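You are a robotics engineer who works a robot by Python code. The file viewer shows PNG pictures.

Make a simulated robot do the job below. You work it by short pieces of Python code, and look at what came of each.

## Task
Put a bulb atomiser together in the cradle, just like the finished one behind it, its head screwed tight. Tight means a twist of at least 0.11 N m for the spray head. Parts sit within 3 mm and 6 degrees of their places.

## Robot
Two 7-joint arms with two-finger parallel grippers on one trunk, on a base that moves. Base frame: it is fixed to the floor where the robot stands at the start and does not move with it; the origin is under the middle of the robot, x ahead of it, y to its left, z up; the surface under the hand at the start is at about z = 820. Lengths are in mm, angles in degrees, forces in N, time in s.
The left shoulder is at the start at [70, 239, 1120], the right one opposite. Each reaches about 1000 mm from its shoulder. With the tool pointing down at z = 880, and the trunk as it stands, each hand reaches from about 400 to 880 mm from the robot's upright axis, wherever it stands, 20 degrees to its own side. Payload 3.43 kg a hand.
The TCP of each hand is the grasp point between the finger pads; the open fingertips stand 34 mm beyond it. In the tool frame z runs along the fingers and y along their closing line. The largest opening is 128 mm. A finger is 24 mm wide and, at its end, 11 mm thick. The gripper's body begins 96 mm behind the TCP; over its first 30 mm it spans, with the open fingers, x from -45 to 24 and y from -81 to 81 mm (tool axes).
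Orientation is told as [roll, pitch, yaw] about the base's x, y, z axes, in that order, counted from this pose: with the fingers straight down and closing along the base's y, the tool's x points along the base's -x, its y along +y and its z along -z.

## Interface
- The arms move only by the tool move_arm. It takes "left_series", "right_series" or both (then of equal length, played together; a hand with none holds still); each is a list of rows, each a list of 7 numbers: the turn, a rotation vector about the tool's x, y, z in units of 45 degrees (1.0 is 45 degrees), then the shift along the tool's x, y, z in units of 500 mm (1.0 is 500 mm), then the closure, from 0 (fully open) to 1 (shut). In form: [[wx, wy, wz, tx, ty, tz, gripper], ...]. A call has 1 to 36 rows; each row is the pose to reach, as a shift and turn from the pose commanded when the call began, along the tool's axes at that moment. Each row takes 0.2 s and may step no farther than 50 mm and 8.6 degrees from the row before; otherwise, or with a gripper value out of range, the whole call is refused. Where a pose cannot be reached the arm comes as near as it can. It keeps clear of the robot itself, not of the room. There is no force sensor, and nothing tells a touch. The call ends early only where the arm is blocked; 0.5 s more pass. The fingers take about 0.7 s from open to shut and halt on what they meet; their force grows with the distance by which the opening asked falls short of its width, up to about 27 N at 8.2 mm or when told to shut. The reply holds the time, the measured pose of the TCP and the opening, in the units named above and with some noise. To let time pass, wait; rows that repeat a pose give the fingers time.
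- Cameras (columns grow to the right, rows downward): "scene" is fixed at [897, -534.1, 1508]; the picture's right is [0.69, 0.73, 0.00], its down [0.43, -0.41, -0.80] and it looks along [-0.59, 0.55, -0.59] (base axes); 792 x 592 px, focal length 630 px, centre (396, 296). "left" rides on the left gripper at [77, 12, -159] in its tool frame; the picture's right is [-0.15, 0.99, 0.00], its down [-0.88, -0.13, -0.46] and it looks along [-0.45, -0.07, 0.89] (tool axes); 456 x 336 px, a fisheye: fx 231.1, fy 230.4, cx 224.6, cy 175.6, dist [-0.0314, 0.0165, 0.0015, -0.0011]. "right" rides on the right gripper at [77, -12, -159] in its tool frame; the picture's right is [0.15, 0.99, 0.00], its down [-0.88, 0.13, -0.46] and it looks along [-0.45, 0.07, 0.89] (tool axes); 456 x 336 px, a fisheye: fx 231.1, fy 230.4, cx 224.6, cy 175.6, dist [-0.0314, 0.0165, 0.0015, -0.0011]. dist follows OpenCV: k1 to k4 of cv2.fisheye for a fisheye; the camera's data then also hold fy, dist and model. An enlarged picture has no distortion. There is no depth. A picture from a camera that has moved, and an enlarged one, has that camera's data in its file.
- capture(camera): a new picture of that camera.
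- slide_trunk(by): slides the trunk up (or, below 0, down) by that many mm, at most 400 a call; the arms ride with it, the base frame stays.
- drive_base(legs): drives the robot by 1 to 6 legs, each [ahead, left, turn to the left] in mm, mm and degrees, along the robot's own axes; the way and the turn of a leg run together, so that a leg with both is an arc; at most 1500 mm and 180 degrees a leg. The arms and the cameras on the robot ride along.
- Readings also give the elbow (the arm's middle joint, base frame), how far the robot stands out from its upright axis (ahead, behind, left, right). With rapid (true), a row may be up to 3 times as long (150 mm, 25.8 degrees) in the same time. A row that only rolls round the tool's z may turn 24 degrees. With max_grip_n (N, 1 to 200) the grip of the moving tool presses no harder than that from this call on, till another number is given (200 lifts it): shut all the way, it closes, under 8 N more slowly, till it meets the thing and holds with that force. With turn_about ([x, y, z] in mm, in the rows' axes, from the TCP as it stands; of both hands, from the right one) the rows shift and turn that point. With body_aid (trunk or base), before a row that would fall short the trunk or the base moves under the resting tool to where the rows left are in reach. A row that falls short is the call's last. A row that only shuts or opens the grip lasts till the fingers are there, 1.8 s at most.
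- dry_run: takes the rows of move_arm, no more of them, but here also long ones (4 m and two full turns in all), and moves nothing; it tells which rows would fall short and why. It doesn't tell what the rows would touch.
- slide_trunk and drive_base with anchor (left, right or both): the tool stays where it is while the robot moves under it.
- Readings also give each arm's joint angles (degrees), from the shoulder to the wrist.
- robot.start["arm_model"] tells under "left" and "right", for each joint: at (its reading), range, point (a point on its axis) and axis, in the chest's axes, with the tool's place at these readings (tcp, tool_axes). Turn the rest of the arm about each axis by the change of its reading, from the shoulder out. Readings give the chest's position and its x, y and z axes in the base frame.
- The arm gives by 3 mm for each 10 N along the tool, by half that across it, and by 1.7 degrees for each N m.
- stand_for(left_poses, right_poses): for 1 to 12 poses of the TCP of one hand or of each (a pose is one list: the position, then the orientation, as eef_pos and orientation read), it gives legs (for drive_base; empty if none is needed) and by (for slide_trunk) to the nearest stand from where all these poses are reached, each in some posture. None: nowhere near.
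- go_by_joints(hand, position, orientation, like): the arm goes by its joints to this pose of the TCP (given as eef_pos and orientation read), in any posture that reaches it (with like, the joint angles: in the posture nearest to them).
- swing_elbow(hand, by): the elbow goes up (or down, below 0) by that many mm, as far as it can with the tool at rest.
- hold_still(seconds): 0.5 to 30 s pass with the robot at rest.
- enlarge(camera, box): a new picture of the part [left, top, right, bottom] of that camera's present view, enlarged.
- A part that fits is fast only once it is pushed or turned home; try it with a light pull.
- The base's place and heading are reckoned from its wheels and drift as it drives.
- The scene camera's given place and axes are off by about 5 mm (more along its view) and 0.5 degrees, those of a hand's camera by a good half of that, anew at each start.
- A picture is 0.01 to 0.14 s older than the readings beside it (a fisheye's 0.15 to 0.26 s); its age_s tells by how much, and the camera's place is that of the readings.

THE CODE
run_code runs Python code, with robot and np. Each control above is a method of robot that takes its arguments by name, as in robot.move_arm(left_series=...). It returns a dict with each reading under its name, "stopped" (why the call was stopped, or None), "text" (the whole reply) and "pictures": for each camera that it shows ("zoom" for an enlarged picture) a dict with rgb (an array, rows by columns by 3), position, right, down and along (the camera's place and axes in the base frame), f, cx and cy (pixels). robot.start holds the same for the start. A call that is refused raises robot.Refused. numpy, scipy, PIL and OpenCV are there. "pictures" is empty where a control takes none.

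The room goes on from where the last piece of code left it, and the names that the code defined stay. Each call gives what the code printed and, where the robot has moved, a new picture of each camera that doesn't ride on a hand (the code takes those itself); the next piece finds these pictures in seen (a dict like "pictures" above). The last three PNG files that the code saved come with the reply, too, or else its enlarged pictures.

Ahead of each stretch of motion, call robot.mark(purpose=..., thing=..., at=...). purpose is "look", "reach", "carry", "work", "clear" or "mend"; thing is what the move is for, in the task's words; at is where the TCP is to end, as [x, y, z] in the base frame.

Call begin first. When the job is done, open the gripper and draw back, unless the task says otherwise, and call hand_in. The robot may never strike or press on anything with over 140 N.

Request:
begin()

```text
The code runs in /workdir/runs/start0.
clock: 0.0
left_eef_pos: [401.3, 430.1, 1097.5]
left_orientation: [0.1, -0.1, 0.1]
left_width: 128.0
left_joint angles: [-2.1, 120.6, 17.5, 121.9, 123.3, -85.4, 36.0]
left_elbow: [109.2, 604.4, 1343.4]
right_eef_pos: [360.9, 23.6, 1145.6]
right_orientation: [-0.2, 0.1, 0.0]
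right_width: 128.2
right_joint angles: [122.8, 13.7, -79.3, 115.8, -53.5, 91.4, -74.4]
right_elbow: [424.4, -306.4, 1351.8]
trunk travel left (down, up): [-600.0, 340.0]
robot x, y, heading: [0.9, 0.4, -0.0]
stands out: [509.0, 299.0, 694.0, 377.0]
chest position: [3.7, 1.3, 1119.8]
chest axes: [[1.0, 0.0, -0.0028], [0.0, 1.0, -0.0017], [0.0028, 0.0017, 1.0]]
at 0 s; pictures: scene
```

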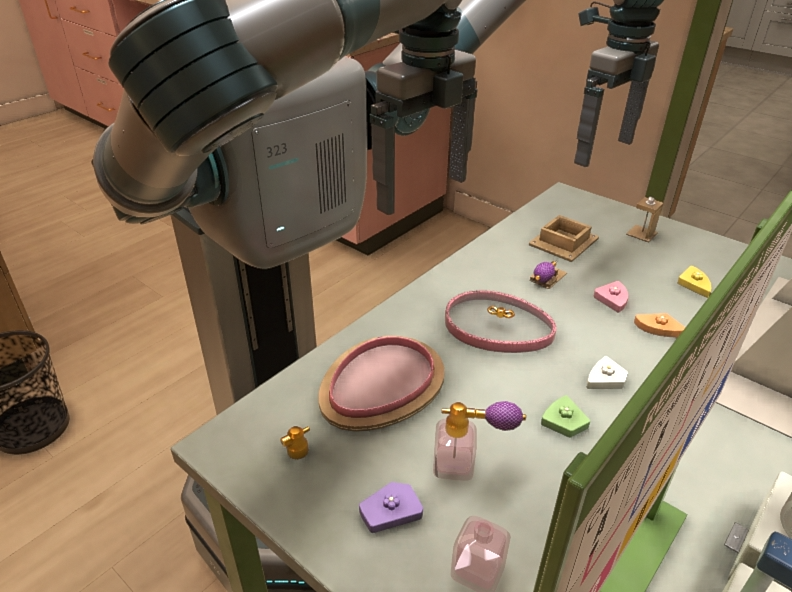

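```python
import numpy as np, cv2
from PIL import Image
print(robot.start.keys())
print(robot.start["arm_model"])
sc=robot.start['pictures']['scene']
print({k:v for k,v in sc.items() if k!='rgb'})
def save(p,name,scale=1):
    im=Image.fromarray(np.asarray(p['rgb'] if isinstance(p,dict) else p).astype(np.uint8))
    if scale!=1: im=im.resize((int(im.width*scale),int(im.height*scale)),Image.LANCZOS)
    im.save(name)
L0=robot.capture(camera='left')['pictures']['left']
R0=robot.capture(camera='right')['pictures']['right']
save(L0,'L0.png',2);save(R0,'R0.png',2)
print({k:v for k,v in L0.items() if k!='rgb'})
print({k:v for k,v in R0.items() if k!='rgb'})
```

```text
dict_keys(['stopped', 'text', 'clock', 'left_eef_pos', 'left_orientation', 'left_width', 'left_joint angles', 'left_elbow', 'right_eef_pos', 'right_orientation', 'right_width', 'right_joint angles', 'right_elbow', 'trunk travel left (down, up)', 'robot x, y, heading', 'stands out', 'chest position', 'chest axes', 'pictures', 'arm_model'])
{'left': {'at': [-2.13, 120.57, 17.54, 121.93, 123.35, -85.41, 36.04], 'range': [[-66.0, 170.0], [-23.0, 147.0], [-147.0, 147.0], [2.0, 144.0], [-164.0, 164.0], [-115.0, 115.0], [-172.0, 172.0]], 'point': [[66.8, 161.4, 0.8], [66.8, 237.6, 0.9], [69.1, 348.1, 66.4], [105.7, 601.1, 226.7], [209.7, 559.2, 236.3], [394.5, 425.2, 218.6], [394.7, 425.4, 163.6]], 'axis': [[0.0, -1.0, -0.0017], [0.9994, 0.0001, -0.0344], [-0.0175, -0.8602, -0.5096], [0.273, 0.4863, -0.8301], [-0.8071, 0.5853, 0.0775], [-0.5874, -0.8093, -0.005], [-0.005, -0.0026, 1.0]], 'slides': [False, False, False, False, False, False, False], 'tcp': [395.6, 425.9, -17.4], 'tool_axes': [[-1.0, -0.0011, -0.005], [-0.0011, 1.0, 0.0026], [0.005, 0.0026, -1.0]]}, 'right': {'at': [122.83, 13.66, -79.34, 115.75, -53.47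, 91.39, -74.37], 'range': [[-66.0, 170.0], [-23.0, 147.0], [-147.0, 147.0], [2.0, 144.0], [-164.0, 164.0], [-115.0, 115.0], [-172.0, 172.0]], 'point': [[66.8, -165.1, 0.3], [66.8, -241.3, 0.2], [171.6, -271.7, 68.1], [419.0, -311.7, 235.9], [415.3, -201.4, 258.2], [353.6, 18.9, 263.9], [353.9, 19.1, 208.9]], 'axis': [[0.0, -1.0, -0.0017], [0.5445, 0.0014, -0.8388], [0.8151, -0.237, 0.5287], [-0.5717, -0.1811, 0.8002], [-0.2695, 0.9627, 0.0253], [-0.963, -0.2695, -0.0052], [0.0048, 0.0024, -1.0]], 'slides': [False, False, False, False, False, False, False], 'tcp': [354.7, 19.5, 27.9], 'tool_axes': [[-1.0, 0.0, -0.0048], [0.0, 1.0, 0.0024], [0.0048, 0.0024, -1.0]]}}
{'position': array([ 897. , -534.1, 1508. ]), 'right': array([0.6861, 0.7275, 0.    ]), 'down': array([ 0.4322, -0.4077, -0.8044]), 'along': array([-0.5852,  0.5519, -0.5941]), 'f': 630.0, 'cx': 396.0, 'cy': 296.0, 'age_s': 0.108}
{'position': array([ 323.2,  441.3, 1256.5]), 'right': array([ 1.453e-01,  9.894e-01, -6.000e-04]), 'down': array([ 0.8817, -0.1292,  0.4537]), 'along': array([ 0.4487, -0.0665, -0.8912]), 'f': 231.1, 'cx': 224.6, 'cy': 175.6, 'fy': 230.4, 'dist': array([-0.0314,  0.0165,  0.0015, -0.0011]), 'model': 'fisheye', 'age_s': 0.224}
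{'position': array([ 284.3,   11. , 1302.4]), 'right': array([-1.460e-01,  9.893e-01,  1.000e-04]), 'down': array([0.8808, 0.1299, 0.4553]), 'along': array([ 0.4504,  0.0666, -0.8903]), 'f': 231.1, 'cx': 224.6, 'cy': 175.6, 'fy': 230.4, 'dist': array([-0.0314,  0.0165,  0.0015, -0.0011]), 'model': 'fisheye', 'age_s': 0.234}
at 0 s; pictures: L0.png, R0.png
```

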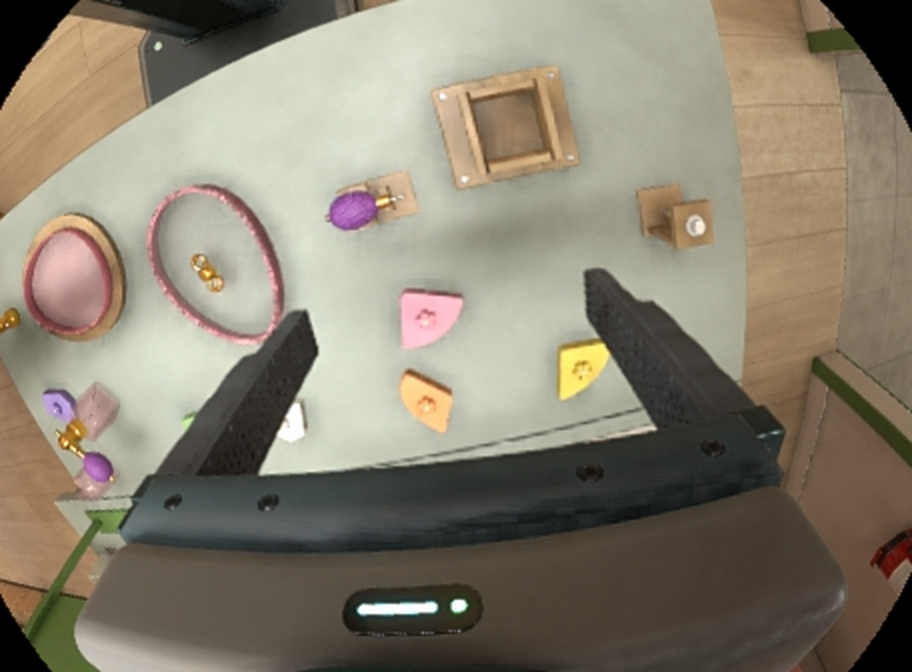

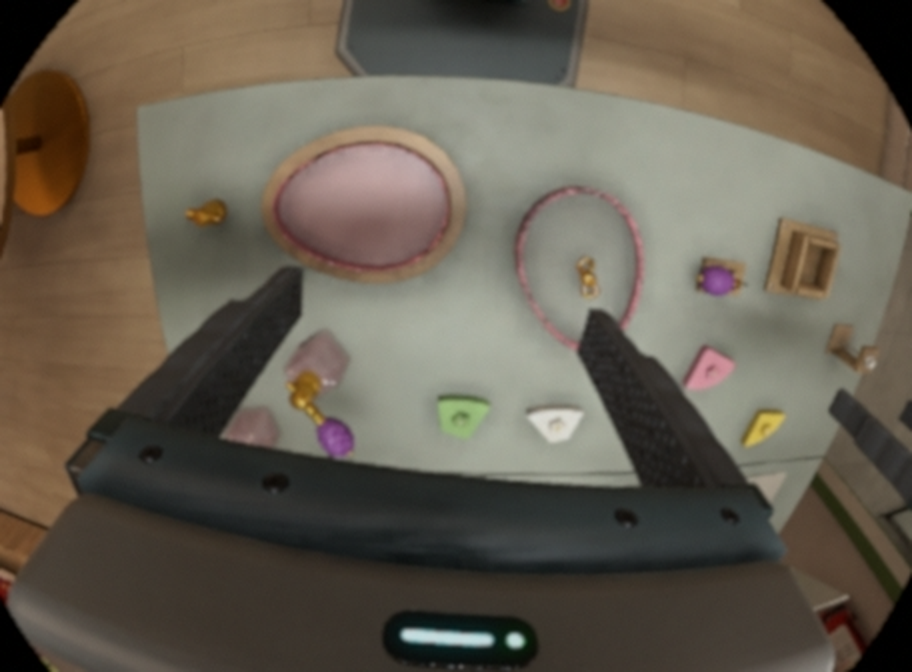

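```python
def zoom(cam,box,name=None):
    r=robot.enlarge(camera=cam,box=list(box))
    p=r['pictures']['zoom']
    if name: save(p,name)
    return p
Z={}
Z['fin']=zoom('scene',[415,385,547,484],'z1.png')
Z['head']=zoom('scene',[230,392,362,491],'z2.png')
Z['bottle']=zoom('scene',[415,493,547,592],'z3.png')
print({k:v for k,v in Z['fin'].items() if k!='rgb'},Z['fin']['rgb'].shape)
```

```text
{'position': array([ 897. , -534.1, 1508. ]), 'right': array([0.6861, 0.7275, 0.    ]), 'down': array([ 0.4322, -0.4077, -0.8044]), 'along': array([-0.5852,  0.5519, -0.5941]), 'f': 3767.6, 'cx': -112.3, 'cy': -532.2, 'age_s': 0.108} (592, 792, 3)
at 0 s; pictures: z1.png, z2.png, z3.png
```

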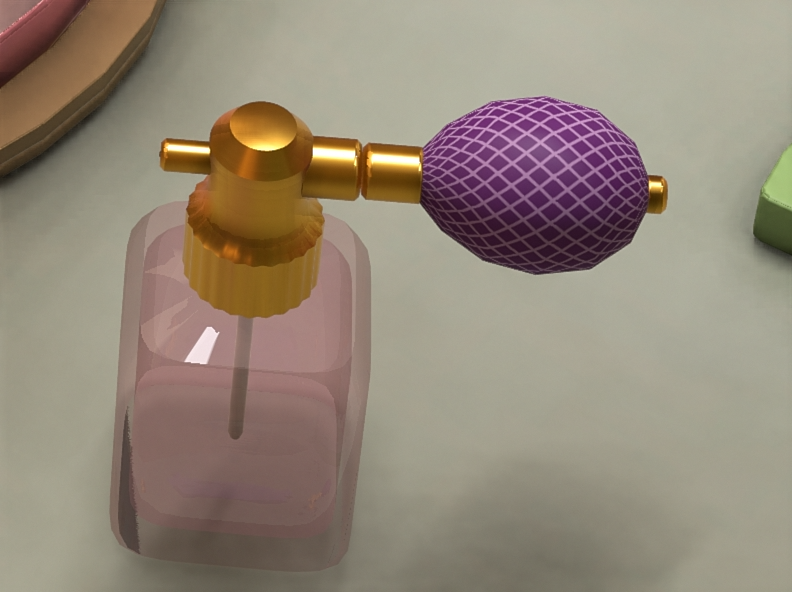

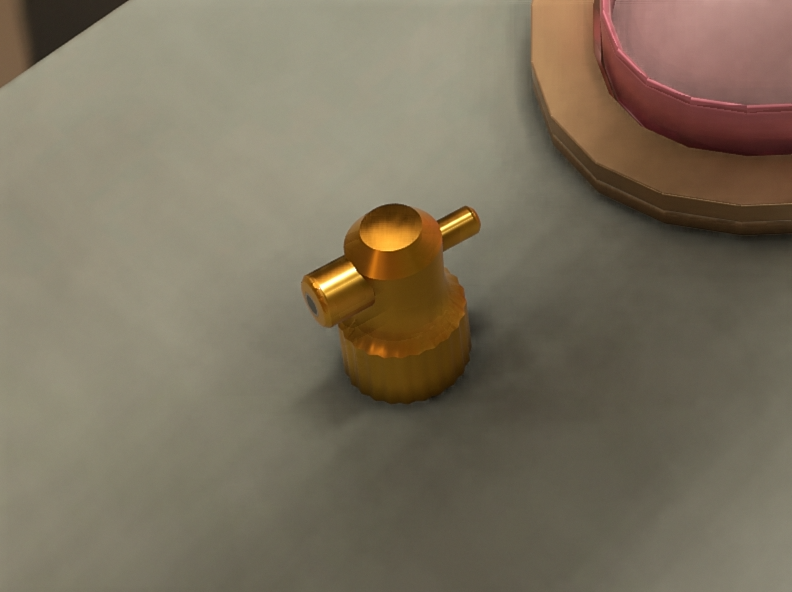

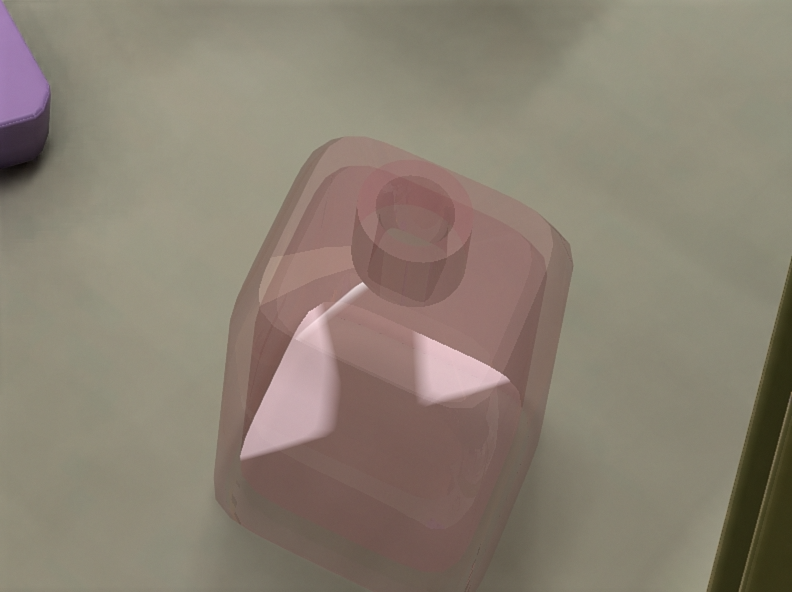

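```python
Z['cradle']=zoom('scene',[500,200,632,299],'z1.png')
Z['tube']=zoom('scene',[580,170,712,269],'z2.png')
Z['ring']=zoom('scene',[435,270,567,369],'z3.png')
```

```text
at 0 s; pictures: z1.png, z2.png, z3.png
```

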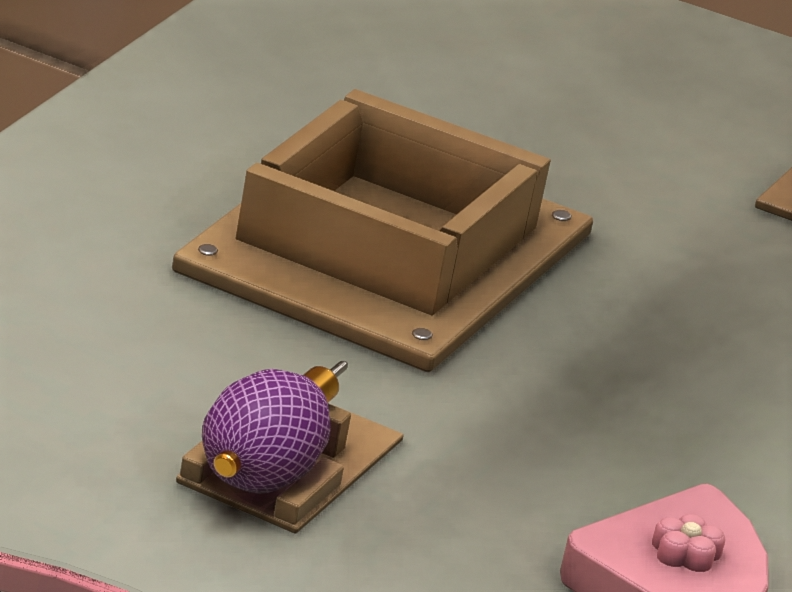

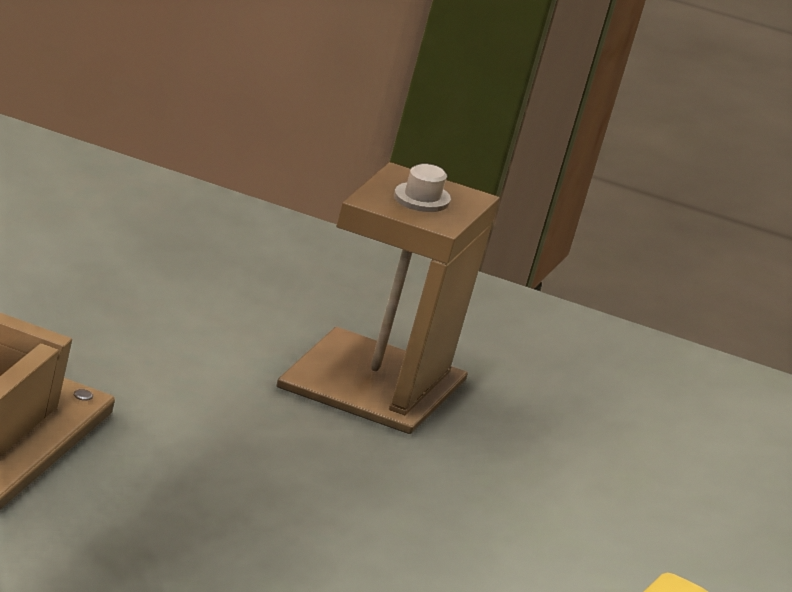

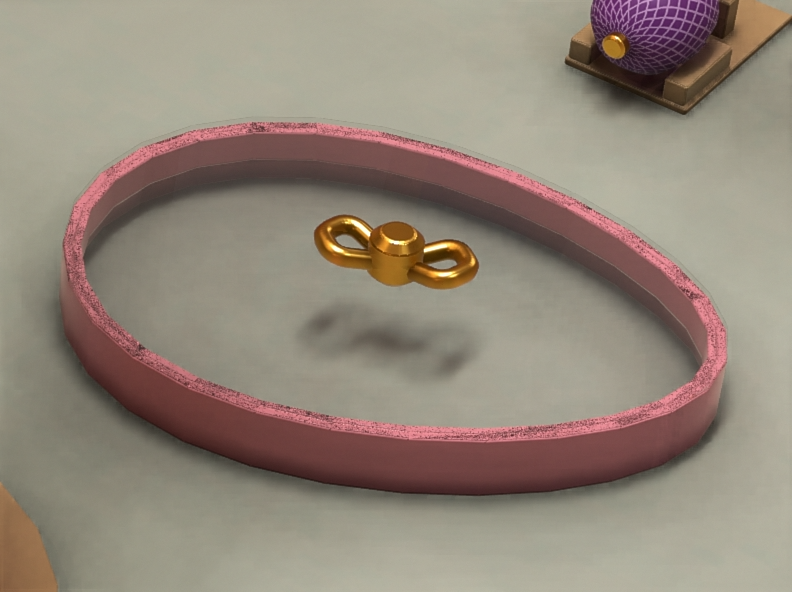

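```python
Z['L_cradle']=zoom('left',[200,15,310,110],'z1.png')
Z['L_tube']=zoom('left',[300,80,376,136],'z2.png')
Z['L_bulb']=zoom('left',[148,72,224,128],'z3.png')
for k in ['L_cradle','L_tube','L_bulb']:
    print({kk:v for kk,v in Z[k].items() if kk!='rgb'},Z[k]['rgb'].shape)
```

```text
{'position': array([ 323.2,  441.3, 1256.5]), 'right': array([ 1.453e-01,  9.894e-01, -6.000e-04]), 'down': array([ 0.8817, -0.1292,  0.4537]), 'along': array([ 0.4487, -0.0665, -0.8912]), 'f': 743.1, 'cx': 97.5, 'cy': 674.9, 'age_s': 0.224} (456, 456, 3)
{'position': array([ 323.2,  441.3, 1256.5]), 'right': array([ 1.453e-01,  9.894e-01, -6.000e-04]), 'down': array([ 0.8817, -0.1292,  0.4537]), 'along': array([ 0.4487, -0.0665, -0.8912]), 'f': 908.5, 'cx': -312.1, 'cy': 552.9, 'age_s': 0.224} (456, 456, 3)
{'position': array([ 323.2,  441.3, 1256.5]), 'right': array([ 1.453e-01,  9.894e-01, -6.000e-04]), 'down': array([ 0.8817, -0.1292,  0.4537]), 'along': array([ 0.4487, -0.0665, -0.8912]), 'f': 1226.2, 'cx': 459.3, 'cy': 668.0, 'age_s': 0.224} (456, 456, 3)
at 0 s; pictures: z1.png, z2.png, z3.png
```

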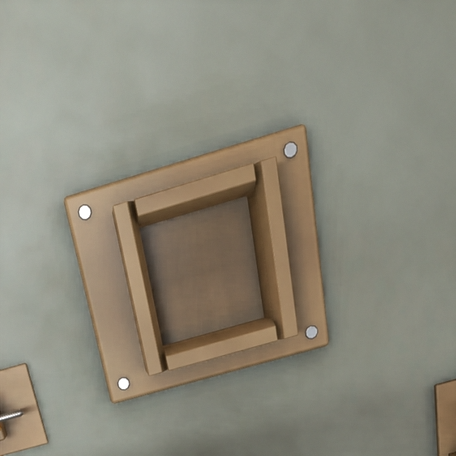

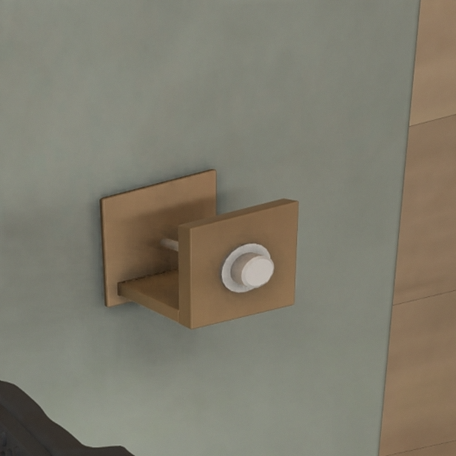

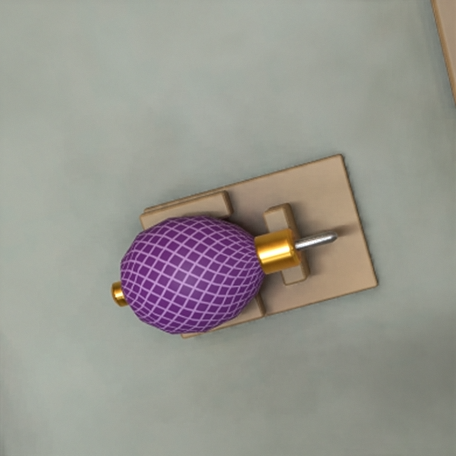

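```python
Z['R_head']=zoom('right',[66,78,142,134],'z1.png')
Z['R_fin']=zoom('right',[100,155,200,235],'z2.png')
Z['L_fin']=zoom('left',[0,180,90,260],'z3.png')
for k in ['R_head','R_fin','L_fin']:
    print({kk:v for kk,v in Z[k].items() if kk!='rgb'},Z[k]['rgb'].shape)
```

```text
{'position': array([ 284.3,   11. , 1302.4]), 'right': array([-1.460e-01,  9.893e-01,  1.000e-04]), 'down': array([0.8808, 0.1299, 0.4553]), 'along': array([ 0.4504,  0.0666, -0.8903]), 'f': 865.2, 'cx': 784.5, 'cy': 553.0, 'age_s': 0.234} (456, 456, 3)
{'position': array([ 284.3,   11. , 1302.4]), 'right': array([-1.460e-01,  9.893e-01,  1.000e-04]), 'down': array([0.8808, 0.1299, 0.4553]), 'along': array([ 0.4504,  0.0666, -0.8903]), 'f': 887.4, 'cx': 550.9, 'cy': 140.5, 'age_s': 0.234} (456, 456, 3)
{'position': array([ 323.2,  441.3, 1256.5]), 'right': array([ 1.453e-01,  9.894e-01, -6.000e-04]), 'down': array([ 0.8817, -0.1292,  0.4537]), 'along': array([ 0.4487, -0.0665, -0.8912]), 'f': 466.2, 'cx': 766.3, 'cy': 78.3, 'age_s': 0.224} (456, 456, 3)
at 0 s; pictures: z1.png, z2.png, z3.png
```

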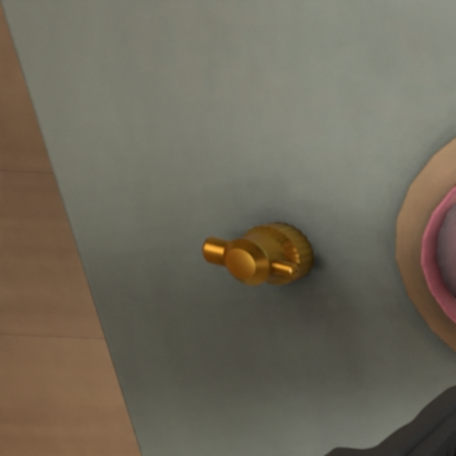

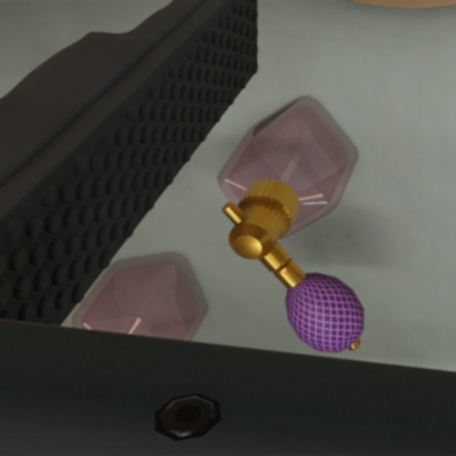

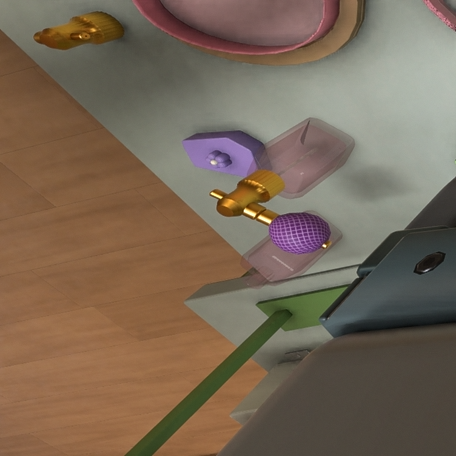

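```python
from scipy.spatial.transform import Rotation as Rot
from scipy.optimize import least_squares
np.set_printoptions(precision=1,suppress=True,linewidth=160)
def camR(p):
    M=np.array([p['right'],p['down'],p['along']],float)
    U,S,Vt=np.linalg.svd(M); return U@Vt
def ray(p,u,v):
    if p.get('model')=='fisheye':
        K=np.array([[p['f'],0,p['cx']],[0,p['fy'],p['cy']],[0,0,1.]])
        x,y=cv2.fisheye.undistortPoints(np.array([[[u,v]]],float),K,np.array(p['dist'],float))[0,0]
    else:
        x,y=(u-p['cx'])/p['f'],(v-p['cy'])/p.get('fy',p['f'])
    d=camR(p).T@np.array([x,y,1.]); return np.array(p['position'],float),d/np.linalg.norm(d)
def proj(p,P):
    P=np.atleast_2d(np.array(P,float)); c=(P-p['position'])@camR(p).T
    if p.get('model')=='fisheye':
        r=np.hypot(c[:,0],c[:,1]); th=np.arctan2(r,c[:,2]); k=p['dist']
        td=th*(1+k[0]*th**2+k[1]*th**4+k[2]*th**6+k[3]*th**8)
        s=td/np.maximum(r,1e-9)
        out=np.c_[p['f']*c[:,0]*s+p['cx'],p['fy']*c[:,1]*s+p['cy']]
    else:
        out=np.c_[p['f']*c[:,0]/c[:,2]+p['cx'],p.get('fy',p['f'])*c[:,1]/c[:,2]+p['cy']]
    return out if len(out)>1 else out[0]
def onz(p,u,v,z):
    o,d=ray(p,u,v); return o+d*(z-o[2])/d[2]
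def tri(*obs):
    A=np.zeros((3,3));b=np.zeros(3);rs=[ray(*o) for o in obs]
    for o,d in rs:
        M=np.eye(3)-np.outer(d,d);A+=M;b+=M@o
    P=np.linalg.solve(A,b)
    return P,np.array([np.linalg.norm(np.cross(P-o,d)) for o,d in rs])
c,l=Z['cradle'],Z['L_cradle']
print('screw', tri((c,208,249),(l,84,212)), tri((c,422,333),(l,123.5,384)), tri((c,562,215),(l,311,332)))
print('plate', tri((c,173,259),(l,65,198)), tri((c,431,360),(l,112,402)), tri((c,593,219),(l,328,343)))
print('wall top', tri((c,247,171),(l,113,206)), tri((c,449,245),(l,147,374)), tri((c,550,160),(l,297,334)),tri((c,353,90),(l,275,158)))
print('tube top',tri((Z['tube'],427,173),(Z['L_tube'],257.5,271)))
print('tube flange',tri((Z['tube'],423,195),(Z['L_tube'],246,268)))
print('tube tip',tri((Z['tube'],376,370),(Z['L_tube'],162,243)))
print('tube plate',tri((Z['tube'],343,204),(Z['L_tube'],190,227)),tri((Z['tube'],454,240),(Z['L_tube'],191,328)),tri((Z['tube'],499,197),(Z['L_tube'],295,304)),tri((Z['tube'],391,163),(Z['L_tube'],298,202)))
print('bulb tip',tri((c,346,363),(Z['L_bulb'],337,236)),'rear',tri((c,225,465),(Z['L_bulb'],114,295)),'ctr',tri((c,266,430),(Z['L_bulb'],192,275)))
print('head top',tri((Z['head'],390,227),(Z['R_head'],241,264)),'sock',tri((Z['head'],312,304),(Z['R_head'],205,249)),'noz',tri((Z['head'],476,217),(Z['R_head'],292,272)))
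print('fin top',tri((Z['fin'],263,126),(Z['R_fin'],246,244)),'noz',tri((Z['fin'],162,154),(Z['R_fin'],226,207)),'bulb',tri((Z['fin'],536,185),(Z['R_fin'],325,312)),'end',tri((Z['fin'],667,195),(Z['R_fin'],358,347)))
```

```text
screw (array([284.1, 439.2, 824.7]), array([1.3, 1.3])) (array([365.7, 448. , 824.8]), array([1.6, 1.6])) (array([354.9, 549.4, 824.3]), array([1.4, 1.4]))
plate (array([276.4, 430.7, 820.7]), array([1.5, 1.5])) (array([374.6, 440.7, 821.6]), array([1.4, 1.4])) (array([361.8, 558.9, 821.8]), array([1.4, 1.4]))
wall top (array([286.1, 453. , 851.1]), array([1.3, 1.3])) (array([361.1, 460.6, 851.9]), array([0.4, 0.4])) (array([352.8, 535.9, 851. ]), array([1.3, 1.3])) (array([278. , 527.7, 850.9]), array([1.8, 1.8]))
tube top (array([413.8, 645.1, 899.6]), array([1.8, 1.8]))
tube flange (array([414.2, 645.5, 891.1]), array([1.7, 1.7]))
tube tip (array([414.6, 645.2, 821.5]), array([2., 2.]))
tube plate (array([396.3, 624.2, 888.3]), array([1.4, 1.4])) (array([435.7, 628.1, 888.7]), array([1.7, 1.7])) (array([431.5, 667.3, 889.3]), array([2., 2.])) (array([392.8, 663.2, 888.9]), array([1.6, 1.6]))
bulb tip (array([370.9, 393.1, 840. ]), array([1.5, 1.5])) rear (array([378.8, 317. , 840.1]), array([1.1, 1.1])) ctr (array([375.9, 343.5, 839.3]), array([1.7, 1.7]))
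head top (array([ 388.8, -240.6,  863.6]), array([0.2, 0.2])) sock (array([ 386.8, -262.4,  853.8]), array([0.8, 0.8])) noz (array([ 391.7, -220.8,  854.2]), array([0.9, 0.9]))
fin top (array([ 551.1, -102.2,  933.1]), array([1., 1.])) noz (array([ 536.6, -115.4,  923.4]), array([0.1, 0.1])) bulb (array([595.6, -64.7, 922.8]), array([0.1, 0.1])) end (array([616.2, -46.6, 922.9]), array([0.5, 0.5]))
at 0 s; pictures: none, as the robot has not moved
```

```python
print('inner bottom',[onz(l,u,v,821.5) for u,v in [(146,226),(248,198),(264,318),(163,343)]])
print('top inner of x-walls',[onz(l,u,v,851.2) for u,v in [(128,202),(162,371),(261,162),(283,337)]])
print('top of y-walls',[onz(l,u,v,851.2) for u,v in [(135,199),(253,165),(256,180),(138,215),(163,354),(274,325),(277,340),(167,369)]])
b=Z['bottle']
for z in (895,898,901): print('neck top',onz(b,415,202,z), 'outer',np.linalg.norm(onz(b,358,203,z)-onz(b,472,207,z)),'inner',np.linalg.norm(onz(b,377,203,z)-onz(b,455,205,z)))
# board
print('table corner',onz(sc,172,448,818),onz(sc,559,183,818))
print('board foot',onz(sc,686,514,822),onz(sc,657,500,822),onz(sc,655,520,822))
Z['board']=zoom('scene',[480,380,764,592],'z1.png')
Z['L_board']=zoom('left',[0,220,100,320],'z2.png')
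Z['bottle2']=zoom('scene',[430,505,546,592],'z3.png')
```

```text
inner bottom [array([295.4, 469.7, 821.5]), array([290.9, 521.1, 821.5]), array([345.9, 526.5, 821.5]), array([350.1, 472.5, 821.5])]
top inner of x-walls [array([286.6, 460.7, 851.2]), array([361.1, 468.5, 851.2]), array([280.2, 522.2, 851.2]), array([354.2, 529.6, 851.2])]
top of y-walls [array([286. , 464. , 851.2]), array([280.8, 518.6, 851.2]), array([286.7, 519.6, 851.2]), array([292.4, 464.6, 851.2]), array([353.3, 469.8, 851.2]), array([348.2, 525.4, 851.2]), array([355.2, 526.6, 851.2]), array([360.6, 471.1, 851.2])]
neck top [ 668.8 -186.2  895. ] outer 20.778572072507984 inner 14.232093606174194
neck top [ 669.9 -187.9  898. ] outer 20.676882486508873 inner 14.16244225084212
neck top [ 671.  -189.6  901. ] outer 20.575192900509563 inner 14.092790895510168
table corner [ 262.4 -363.5  818. ] [152.8 713.3 818. ]
board foot [802.8  52.2 822. ] [767.8  44.9 822. ] [780.5  16.2 822. ]
at 0 s; pictures: z1.png, z2.png, z3.png
```

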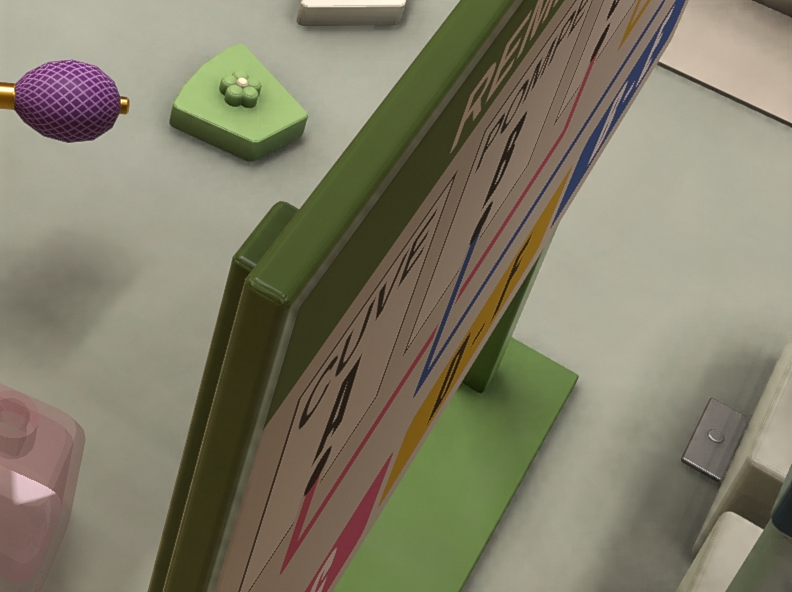

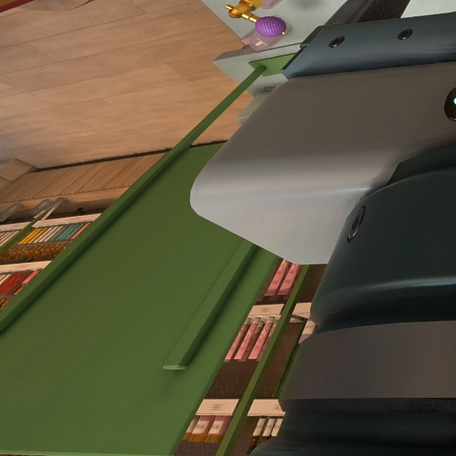

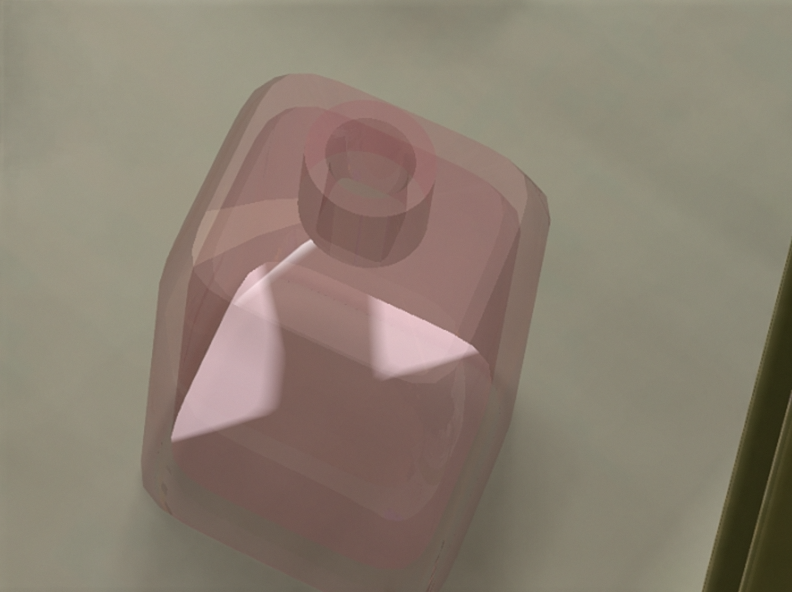

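```python
print('post foot',onz(Z['L_fin'],283,316,822),onz(Z['L_fin'],258,303,822),onz(Z['L_fin'],287,332,822),onz(Z['L_fin'],350,287,822))
print('post top', tri((Z['board'],262,232),(Z['L_board'],0,335)))
for z in (1100,1150,1200,1250,1300): print(z,onz(Z['board'],268,285,z),onz(sc,792,198,z),onz(Z['board'],265,232,z))
b=Z['bottle2']
for z in (880,884): print([onz(b,u,v,z) for u,v in [(318,78),(510,160),(262,88),(178,236),(330,288),(478,348)]])
print([onz(b,u,v,819) for u,v in [(170,516),(325,590),(142,485)]])
f=Z['fin']
print([onz(f,u,v,819) for u,v in [(140,556),(320,572),(112,535),(350,550)]])
def draw(p,polys,name,scale=1,cols=None):
    im=np.array(p['rgb']).astype(np.uint8)
    if scale!=1: im=cv2.resize(im,None,fx=scale,fy=scale,interpolation=cv2.INTER_CUBIC)
    im=np.ascontiguousarray(im)
    for i,P in enumerate(polys):
        q=(np.atleast_2d(proj(p,P))+0.5)*scale-0.5
        col=(cols[i] if cols else (0,255,0))
        if len(q)==1: cv2.circle(im,tuple(np.round(q[0]*16).astype(int)),32,col,-1,cv2.LINE_AA,4)
        else: cv2.polylines(im,[np.round(q*16).astype(np.int32)],False,col,1,cv2.LINE_AA,4)
    Image.fromarray(im).save(name)
def circ(c,r,n=(0,0,1),N=48):
    n=np.array(n,float);n/=np.linalg.norm(n);a=np.cross(n,[1,0,0] if abs(n[0])<.9 else [0,1,0]);a/=np.linalg.norm(a);bb=np.cross(n,a)
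    t=np.linspace(0,2*np.pi,N+1)
    return np.array(c,float)+r*(np.outer(np.cos(t),a)+np.outer(np.sin(t),bb))
def rsq(c,half,rad,yaw):
    pts=[]
    for k,(sx,sy) in enumerate([(1,1),(-1,1),(-1,-1),(1,-1)]):
        for t in np.linspace(0,90,5):
            a=np.radians(90*k+t); pts.append([sx*(half-rad)+rad*np.cos(a),sy*(half-rad)+rad*np.sin(a),0])
    pts.append(pts[0])
    return np.array(c,float)+Rot.from_euler('z',yaw,degrees=True).apply(pts)
cx,cy=670.5,-188.5
draw(b,[rsq([cx,cy,818],27,8,19),rsq([cx,cy,876],27,8,19),circ([cx,cy,900],10.3),circ([cx,cy,886],10.3)],'z1.png',1.3)
draw(f,[rsq([551.1,-102.2,818],27,8,41),rsq([551.1,-102.2,876],27,8,41),circ([551.1,-102.2,887],14),circ([551.1,-102.2,903],14),circ([551.1,-102.2,933],7)],'z2.png',1.3)
```

```text
post foot [ 816. -322.  822.] [ 785.8 -339.6  822. ] [ 849.2 -337.7  822. ] [ 774.3 -195.6  822. ]
post top (array([ 799.1, -291.4, 1210.6]), array([5.3, 5.3]))
1100 [ 768.7 -220.3 1100. ] [ 704.6  399.  1100. ] [ 757.7 -205.3 1100. ]
1150 [ 784.4 -258.7 1150. ] [ 728.2  284.6 1150. ] [ 774.7 -245.6 1150. ]
1200 [ 800.1 -297.2 1200. ] [ 751.8  170.3 1200. ] [ 791.8 -285.9 1200. ]
1250 [ 815.9 -335.7 1250. ] [ 775.3   55.9 1250. ] [ 808.9 -326.2 1250. ]
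1300 [ 831.6 -374.1 1300. ] [ 798.9  -58.4 1300. ] [ 826.  -366.5 1300. ]
[array([ 648.7, -173.9,  880. ]), array([ 680.4, -162.6,  880. ]), array([ 643.5, -182.1,  880. ]), array([ 652.3, -212.6,  880. ]), array([ 675.2, -201.7,  880. ]), array([ 698.1, -192.6,  880. ])]
[array([ 650.2, -176.2,  884. ]), array([ 681.8, -165. ,  884. ]), array([ 645.1, -184.4,  884. ]), array([ 653.9, -214.6,  884. ]), array([ 676.6, -203.8,  884. ]), array([ 699.3, -194.8,  884. ])]
[array([ 662.6, -220.8,  819. ]), array([ 688.9, -211.6,  819. ]), array([ 655.7, -220.2,  819. ])]
[array([ 551.5, -131.5,  819. ]), array([ 581.7, -105.8,  819. ]), array([ 543.3, -132. ,  819. ]), array([582.3, -96.5, 819. ])]
at 0 s; pictures: z1.png, z2.png
```

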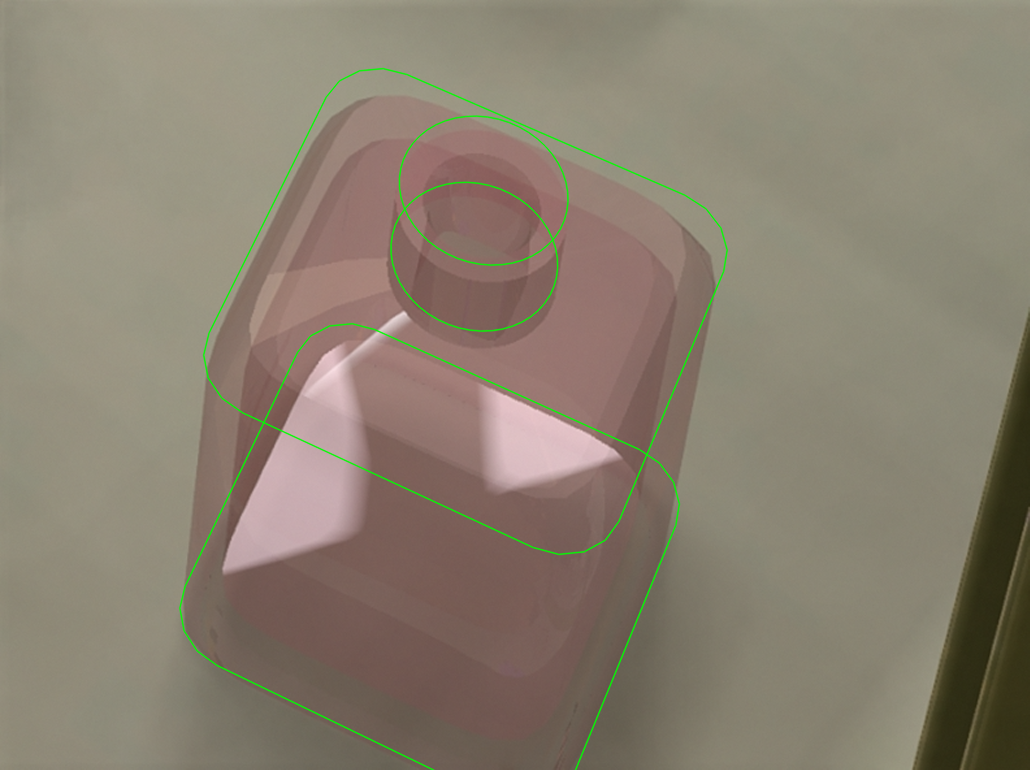

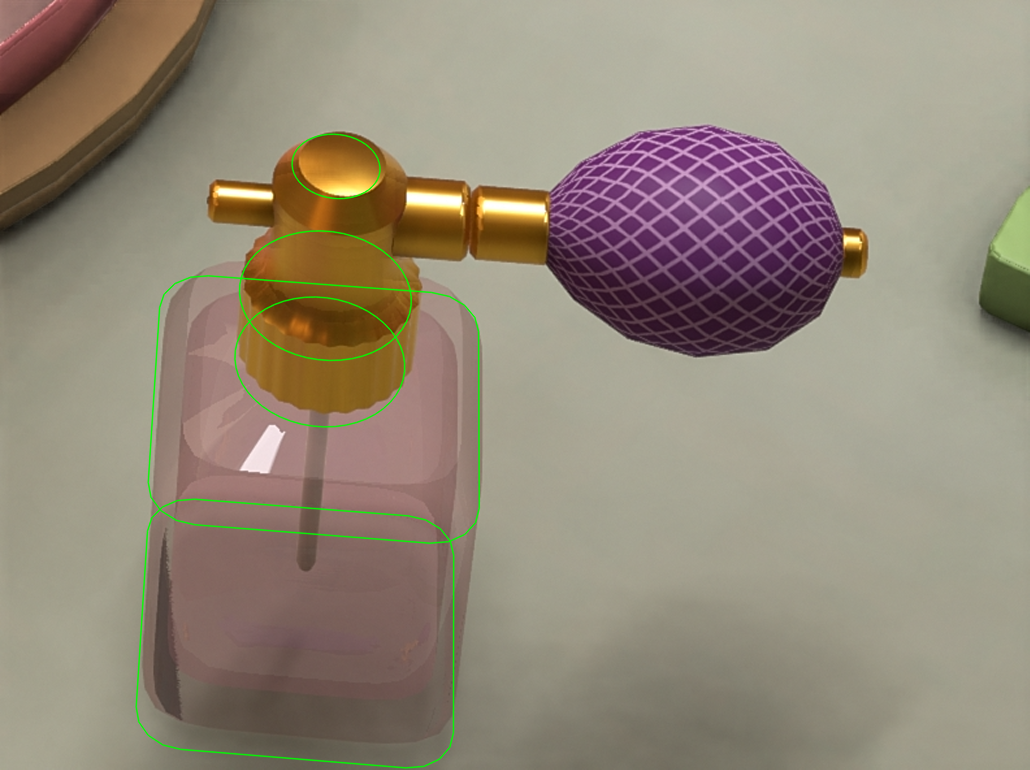

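```python
np.set_printoptions(precision=2,suppress=True,linewidth=160)
for i in range(4):
    r=robot.capture(camera='left'); p=r['pictures']['left']
    print(r.get('left_eef_pos'),r.get('left_orientation'),p['position'],np.round(p['along'],4).tolist())
print(r.keys()); print(r['text'])
print('cabinet',onz(sc,365,252,0),onz(sc,445,208,0),'wall',onz(sc,505,228,0),'cab2',onz(sc,110,125,0),'bin',onz(sc,35,440,0))
print('base', onz(sc,183,490,250),onz(sc,290,582,250))
def rq(o): return Rot.from_euler('xyz',o,degrees=True)
R_down=Rot.from_matrix(np.diag([-1.,1,-1]))
def toolR(o): return rq(o)*R_down
def ori(R): return (R*R_down.inv()).as_euler('xyz',degrees=True)
print(robot.stand_for(right_poses=[[668,-186,900,0,0,19]]))
print(robot.stand_for(right_poses=[[320,497,900,0,0,6],[320,497,980,0,0,6],[388,-240,870,0,0,0]],left_poses=[[320,497,940,0,0,6],[414,645,930,0,0,6],[376,343,865,0,0,96]]))
```

```text
None None [ 323.2  441.3 1256.5] [0.4487, -0.0665, -0.8912]
None None [ 323.2  441.3 1256.5] [0.4487, -0.0665, -0.8912]
None None [ 323.2  441.3 1256.5] [0.4487, -0.0665, -0.8912]
None None [ 323.2  441.3 1256.5] [0.4487, -0.0665, -0.8912]
dict_keys(['stopped', 'text', 'taken', 'pictures'])
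taken
cabinet [-922.74  992.49    0.  ] [-956.69 1548.78    0.  ] wall [-628.34 1611.41    0.  ] cab2 [-3172.19   799.37     0.  ] bin [-807.95 -452.98    0.  ]
base [-125.29 -264.51  250.  ] [ 235.49 -213.56  250.  ]
{'stopped': None, 'text': 'legs: []\nby: 0.0', 'legs': [], 'by': 0.0, 'pictures': {}}
{'stopped': None, 'text': 'legs: [[-75.0, 225.0, 0.0]]\nby: 0.0', 'legs': [[-75.0, 225.0, 0.0]], 'by': 0.0, 'pictures': {}}
at 0 s; pictures: scene
```

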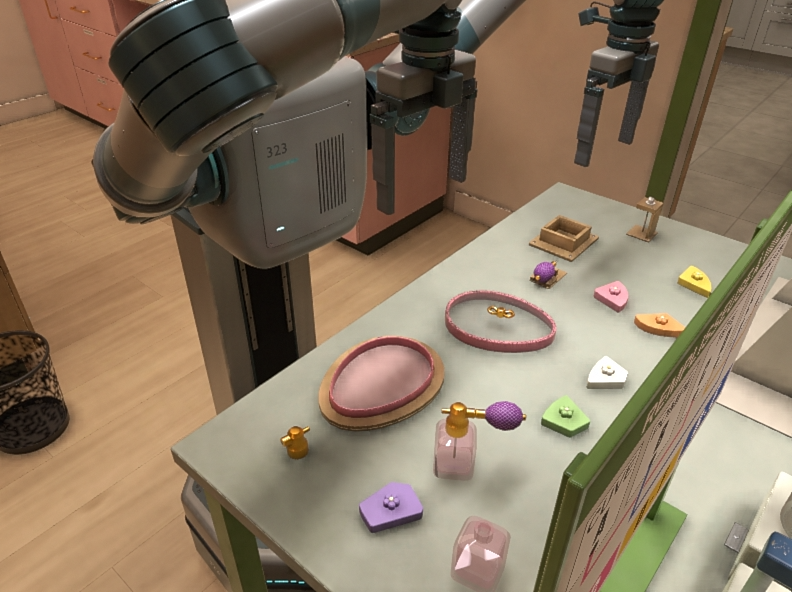

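```python
AM=robot.start['arm_model']
def fk(hand,q,full=False):
    m=AM[hand]; T=np.eye(4); pts=[]
    for i in range(7):
        a=np.array(m['axis'][i]);a=a/np.linalg.norm(a);p=np.array(m['point'][i])
        pts.append(T[:3,:3]@p+T[:3,3])
        R=Rot.from_rotvec(a*np.radians(q[i]-m['at'][i])).as_matrix()
        Ti=np.eye(4);Ti[:3,:3]=R;Ti[:3,3]=p-R@p
        T=T@Ti
    P=T[:3,:3]@np.array(m['tcp'])+T[:3,3]; Rm=T[:3,:3]@np.array(m['tool_axes']).T
    return (P,Rm,np.array(pts)) if full else (P,Rm)
def ik(hand,P,R,q0,base=(0,0,0),zc=1120,w=0.02,qref=None):
    Rb=Rot.from_euler('z',base[2],degrees=True)
    Pc=Rb.inv().apply(np.array(P,float)-[base[0],base[1],0])-[3,1,zc]; Rc=(Rb.inv()*R).as_matrix()
    rg=np.array(AM[hand]['range']); qref=np.array(q0 if qref is None else qref,float)
    def f(q):
        p,r=fk(hand,q)
        return np.r_[p-Pc,200*Rot.from_matrix(r@Rc.T).as_rotvec(),w*(q-qref)]
    s=least_squares(f,np.clip(q0,rg[:,0]+1e-3,rg[:,1]-1e-3),bounds=(rg[:,0],rg[:,1]))
    return s.x,np.linalg.norm(s.fun[:6]),fk(hand,s.x,True)[2][3]
qR=np.array(robot.start['right_joint angles']);qL=np.array(robot.start['left_joint angles'])
print('bottle',ik('right',[668,-186,900],toolR([0,0,19]),qR))
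for base in [(-75,225,0),(-75,300,0),(-90,340,0),(-70,200,15),(-60,150,25)]:
    print(base)
    for nm,h,P,y in [('cradle','right',[320,497,900],6),('cradle hi','right',[320,497,1000],6),('head','right',[388,-240,870],0),('Lcr','left',[320,497,940],6),('tube','left',[414,645,930],6),('bulb','left',[376,343,865],96),('bulb','left',[376,343,865],-84),('Lins','left',[262,492,955],6)]:
        q,e,el=ik(h,P,toolR([0,0,y]),qR if h=='right' else qL,base)
        print('  ',nm,np.round(q),round(e,1),np.round(el))
```

```text
bottle (array([  98.29,   31.94, -101.33,   87.56,  -82.56,   83.6 , -144.5 ]), np.float64(0.01209490321649475), array([ 444.07, -440.82,   49.42]))
(-75, 225, 0)
   cradle [ 104.  -21. -100.   86.  -76.   76.  -81.] 0.0 [444. -55.  88.]
   cradle hi [112. -20. -92.  83. -68.  83. -84.] 0.0 [430. -64. 146.]
   head [ 100.   79. -104.  119.  -90.   86. -140.] 0.0 [ 181. -655.   12.]
   Lcr [-34. 138.  28. 140. 106. -51.  76.] 0.0 [272. 513. 259.]
   tube [-33. 125.  19. 118. 110. -61.  44.] 0.0 [232. 581. 200.]
   bulb [-66. 147.  56. 125. 103. -58. 172.] 35.6 [416. 448. 138.]
   bulb [-66. 147.  57. 130.  94. -59.   7.] 20.4 [415. 448. 138.]
   Lins [-24. 147.  17. 144. 120. -42.  66.] 22.0 [243. 462. 322.]
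(-75, 300, 0)
   cradle [103. -12. -99. 100. -79.  76. -77.] 0.0 [ 470. -124.   91.]
   cradle hi [111. -10. -92.  98. -70.  82. -80.] 0.0 [ 454. -134.  152.]
   head [ 100.   84. -103.  111.  -90.   87. -153.] 0.0 [ 145. -664.    6.]
   Lcr [-41. 147.  39. 140. 107. -50.  89.] 0.0 [327. 453. 266.]
   tube [-37. 134.  24. 122. 111. -55.  55.] 0.0 [276. 537. 228.]
   bulb [-66. 147.  58. 126. 104. -50. 172.] 76.0 [415. 448. 139.]
   bulb [-66. 147.  59. 131.  93. -51.   8.] 68.7 [415. 447. 139.]
   Lins [-39. 147.  43. 144. 114. -52.  89.] 20.4 [317. 452. 277.]
(-90, 340, 0)
   cradle [103.  -6. -99. 105. -80.  77. -78.] 0.0 [ 481. -166.   88.]
   cradle hi [110.  -4. -92. 102. -70.  83. -81.] 0.0 [ 464. -176.  149.]
   head [ 100.   83. -103.  103.  -90.   87. -160.] 0.0 [ 148. -663.    6.]
   Lcr [-51. 147.  54. 137. 105. -59.  95.] 0.0 [369. 449. 221.]
   tube [-40. 140.  27. 121. 114. -52.  58.] 0.0 [307. 501. 241.]
   bulb [-66. 147.  59. 125. 104. -46. 172.] 101.1 [415. 447. 139.]
   bulb [-66. 147.  60. 130.  93. -47.   7.] 96.6 [415. 447. 140.]
   Lins [-50. 147.  59. 144. 107. -60. 103.] 5.0 [363. 447. 231.]
(-70, 200, 15)
   cradle [ 103.   -9. -101.   94.  -78.   77.  -71.] 0.0 [ 476. -145.   87.]
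   cradle hi [111.  -8. -95.  91. -69.  83. -74.] 0.0 [ 460. -152.  148.]
   head [  99.  102. -100.  129.  -92.   91. -138.] 0.0 [  10. -667.  -16.]
   Lcr [-47. 147.  44. 130. 109. -55.  67.] 0.0 [353. 452. 240.]
   tube [-48. 144.  31. 106. 119. -56.  34.] 0.0 [348. 478. 220.]
   bulb [-66. 147.  59. 129.  94. -49. 172.] 83.4 [415. 447. 139.]
   bulb [-66. 147.  59. 129.  94. -49.  -8.] 83.4 [415. 447. 139.]
   Lins [-39. 147.  40. 140. 110. -51.  71.] 0.0 [317. 453. 276.]
(-60, 150, 25)
   cradle [ 102.   -4. -102.   93.  -78.   77.  -66.] 0.0 [ 483. -178.   85.]
   cradle hi [110.  -3. -96.  91. -70.  83. -69.] 0.0 [ 467. -183.  146.]
   head [ 100.  115.  -99.  138.  -93.   93. -133.] 0.0 [ -85. -642.  -32.]
   Lcr [-57. 147.  57. 122. 108. -65.  58.] 0.0 [390. 448. 190.]
   tube [-59. 147.  47.  95. 116. -65.  27.] 0.0 [398. 451. 173.]
   bulb [-66. 147.  60. 129.  94. -45. 161.] 105.9 [415. 447. 140.]
   bulb [-66. 147.  60. 129.  94. -45. -19.] 105.9 [415. 447. 140.]
   Lins [-46. 147.  48. 132. 111. -57.  60.] 0.0 [349. 450. 245.]
at 0 s; pictures: none, as the robot has not moved
```

```python
from scipy.spatial.transform import Slerp
CMD={'left':[np.array(robot.start['left_eef_pos'],float),toolR([0,0,0]),0.0],'right':[np.array(robot.start['right_eef_pos'],float),toolR([0,0,0]),0.0]}
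YAW={'left':0.0,'right':0.0}
LAST=dict(robot.start); LOG=[]
def g_of(w): return float(np.clip(1-w/128.,0,1))
def plan(hand,wps,v=38.,w=7.0,blend=0.45,ramp=2.0,minrows=1):
    """wps: list of (pos, [roll,pitch,yaw] (unwrapped), grip). Returns dense list of 7-vectors (pos, rpy, grip)."""
    o=ori(CMD[hand][1]); o[2]+=360*np.round((YAW[hand]-o[2])/360)
    S=[np.r_[CMD[hand][0],o,CMD[hand][2]]]+[np.r_[np.array(p,float),np.array(r,float),g] for p,r,g in wps]
    S=np.array(S); dense=[S[0]]
    def ln(a,b): return max(np.linalg.norm(a[:3]-b[:3])/v,np.linalg.norm(a[3:6]-b[3:6])/w,1e-6)
    for i in range(1,len(S)-1):
        la,lb=ln(S[i-1],S[i]),ln(S[i],S[i+1]); m=blend*min(la,lb)
        A=S[i]+(S[i-1]-S[i])*m/la; B=S[i]+(S[i+1]-S[i])*m/lb
        for t in np.linspace(0,1,25): dense.append((1-t)**2*A+2*t*(1-t)*S[i]+t*t*B)
    dense.append(S[-1]); dense=np.array(dense)
    s=np.r_[0,np.cumsum([ln(dense[i],dense[i+1]) for i in range(len(dense)-1)])]
    n=max(minrows,int(np.ceil(s[-1]+min(ramp,2*np.sqrt(s[-1])))))
    k=np.arange(n)+.5; rr=max(min(ramp,n/2),1e-3); vel=np.minimum(1,np.minimum(k,n-k)/rr); u=np.cumsum(vel)/vel.sum()*s[-1]
    return np.array([[np.interp(x,s,dense[:,j]) for j in range(7)] for x in u])
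def rows_of(hand,path):
    P0,R0,_=CMD[hand]; rows=[]
    for x in path:
        R=toolR(x[3:6]); rows.append(np.r_[(R0.inv()*R).as_rotvec(degrees=True)/45,R0.inv().apply(x[:3]-P0)/500,np.clip(x[6],0,1)].tolist())
    return rows
def report(r,hands=('left','right')):
    print('t',r['clock'],'stopped',r['stopped'])
    for h in hands:
        print(' ',h,r[h+'_eef_pos'],r[h+'_orientation'],'w',r[h+'_width'],'q',r[h+'_joint angles'],'| off',np.array(r[h+'_eef_pos'])-CMD[h][0],(toolR(r[h+'_orientation'])*CMD[h][1].inv()).as_rotvec(degrees=True))
def run(paths,**kw):
    global LAST
    n=max(len(p) for p in paths.values())
    paths={h:np.r_[p,np.repeat(p[-1:],n-len(p),0)] for h,p in paths.items()}
    r=robot.move_arm(**{h+'_series':rows_of(h,p) for h,p in paths.items()},**kw)
    for h,p in paths.items():
        CMD[h]=[p[-1,:3].copy(),toolR(p[-1,3:6]),float(p[-1,6])]; YAW[h]=p[-1,5]
    LAST=r; LOG.append({k:v for k,v in r.items() if k!='pictures'}); report(r,paths.keys())
    if r['stopped']: print(r['text'])
    return r
def dry(hand,path): 
    r=robot.dry_run(**{hand+'_series':rows_of(hand,path)}); print(len(path),'rows:',r['text'])
pa=plan('right',[([640,-172,1060],[0,0,17],g_of(100)),([668,-186,985],[0,0,19],g_of(96))])
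print(pa); dry('right',pa)
```

```text
[[ 367.97   18.64 1143.43    0.      0.      0.43    0.01]
 [ 389.2     3.77 1136.92    0.      0.      1.72    0.02]
 [ 417.49  -16.06 1128.24    0.      0.      3.45    0.04]
 [ 445.79  -35.89 1119.57    0.      0.      5.17    0.07]
 [ 474.08  -55.72 1110.89    0.      0.      6.89    0.09]
 [ 502.38  -75.55 1102.21    0.      0.      8.62    0.11]
 [ 530.67  -95.38 1093.53    0.      0.     10.34    0.13]
 [ 558.97 -115.21 1084.85    0.      0.     12.06    0.16]
 [ 587.26 -135.04 1076.17    0.      0.     13.79    0.18]
 [ 615.52 -154.83 1067.31    0.      0.     15.51    0.2 ]
 [ 640.4  -171.33 1048.61    0.      0.     17.07    0.22]
 [ 655.73 -179.86 1017.88    0.      0.     18.12    0.24]
 [ 664.93 -184.47  993.22    0.      0.     18.78    0.25]
 [ 668.   -186.    985.      0.      0.     19.      0.25]]
14 rows: every row is in reach
at 0 s; pictures: scene
```

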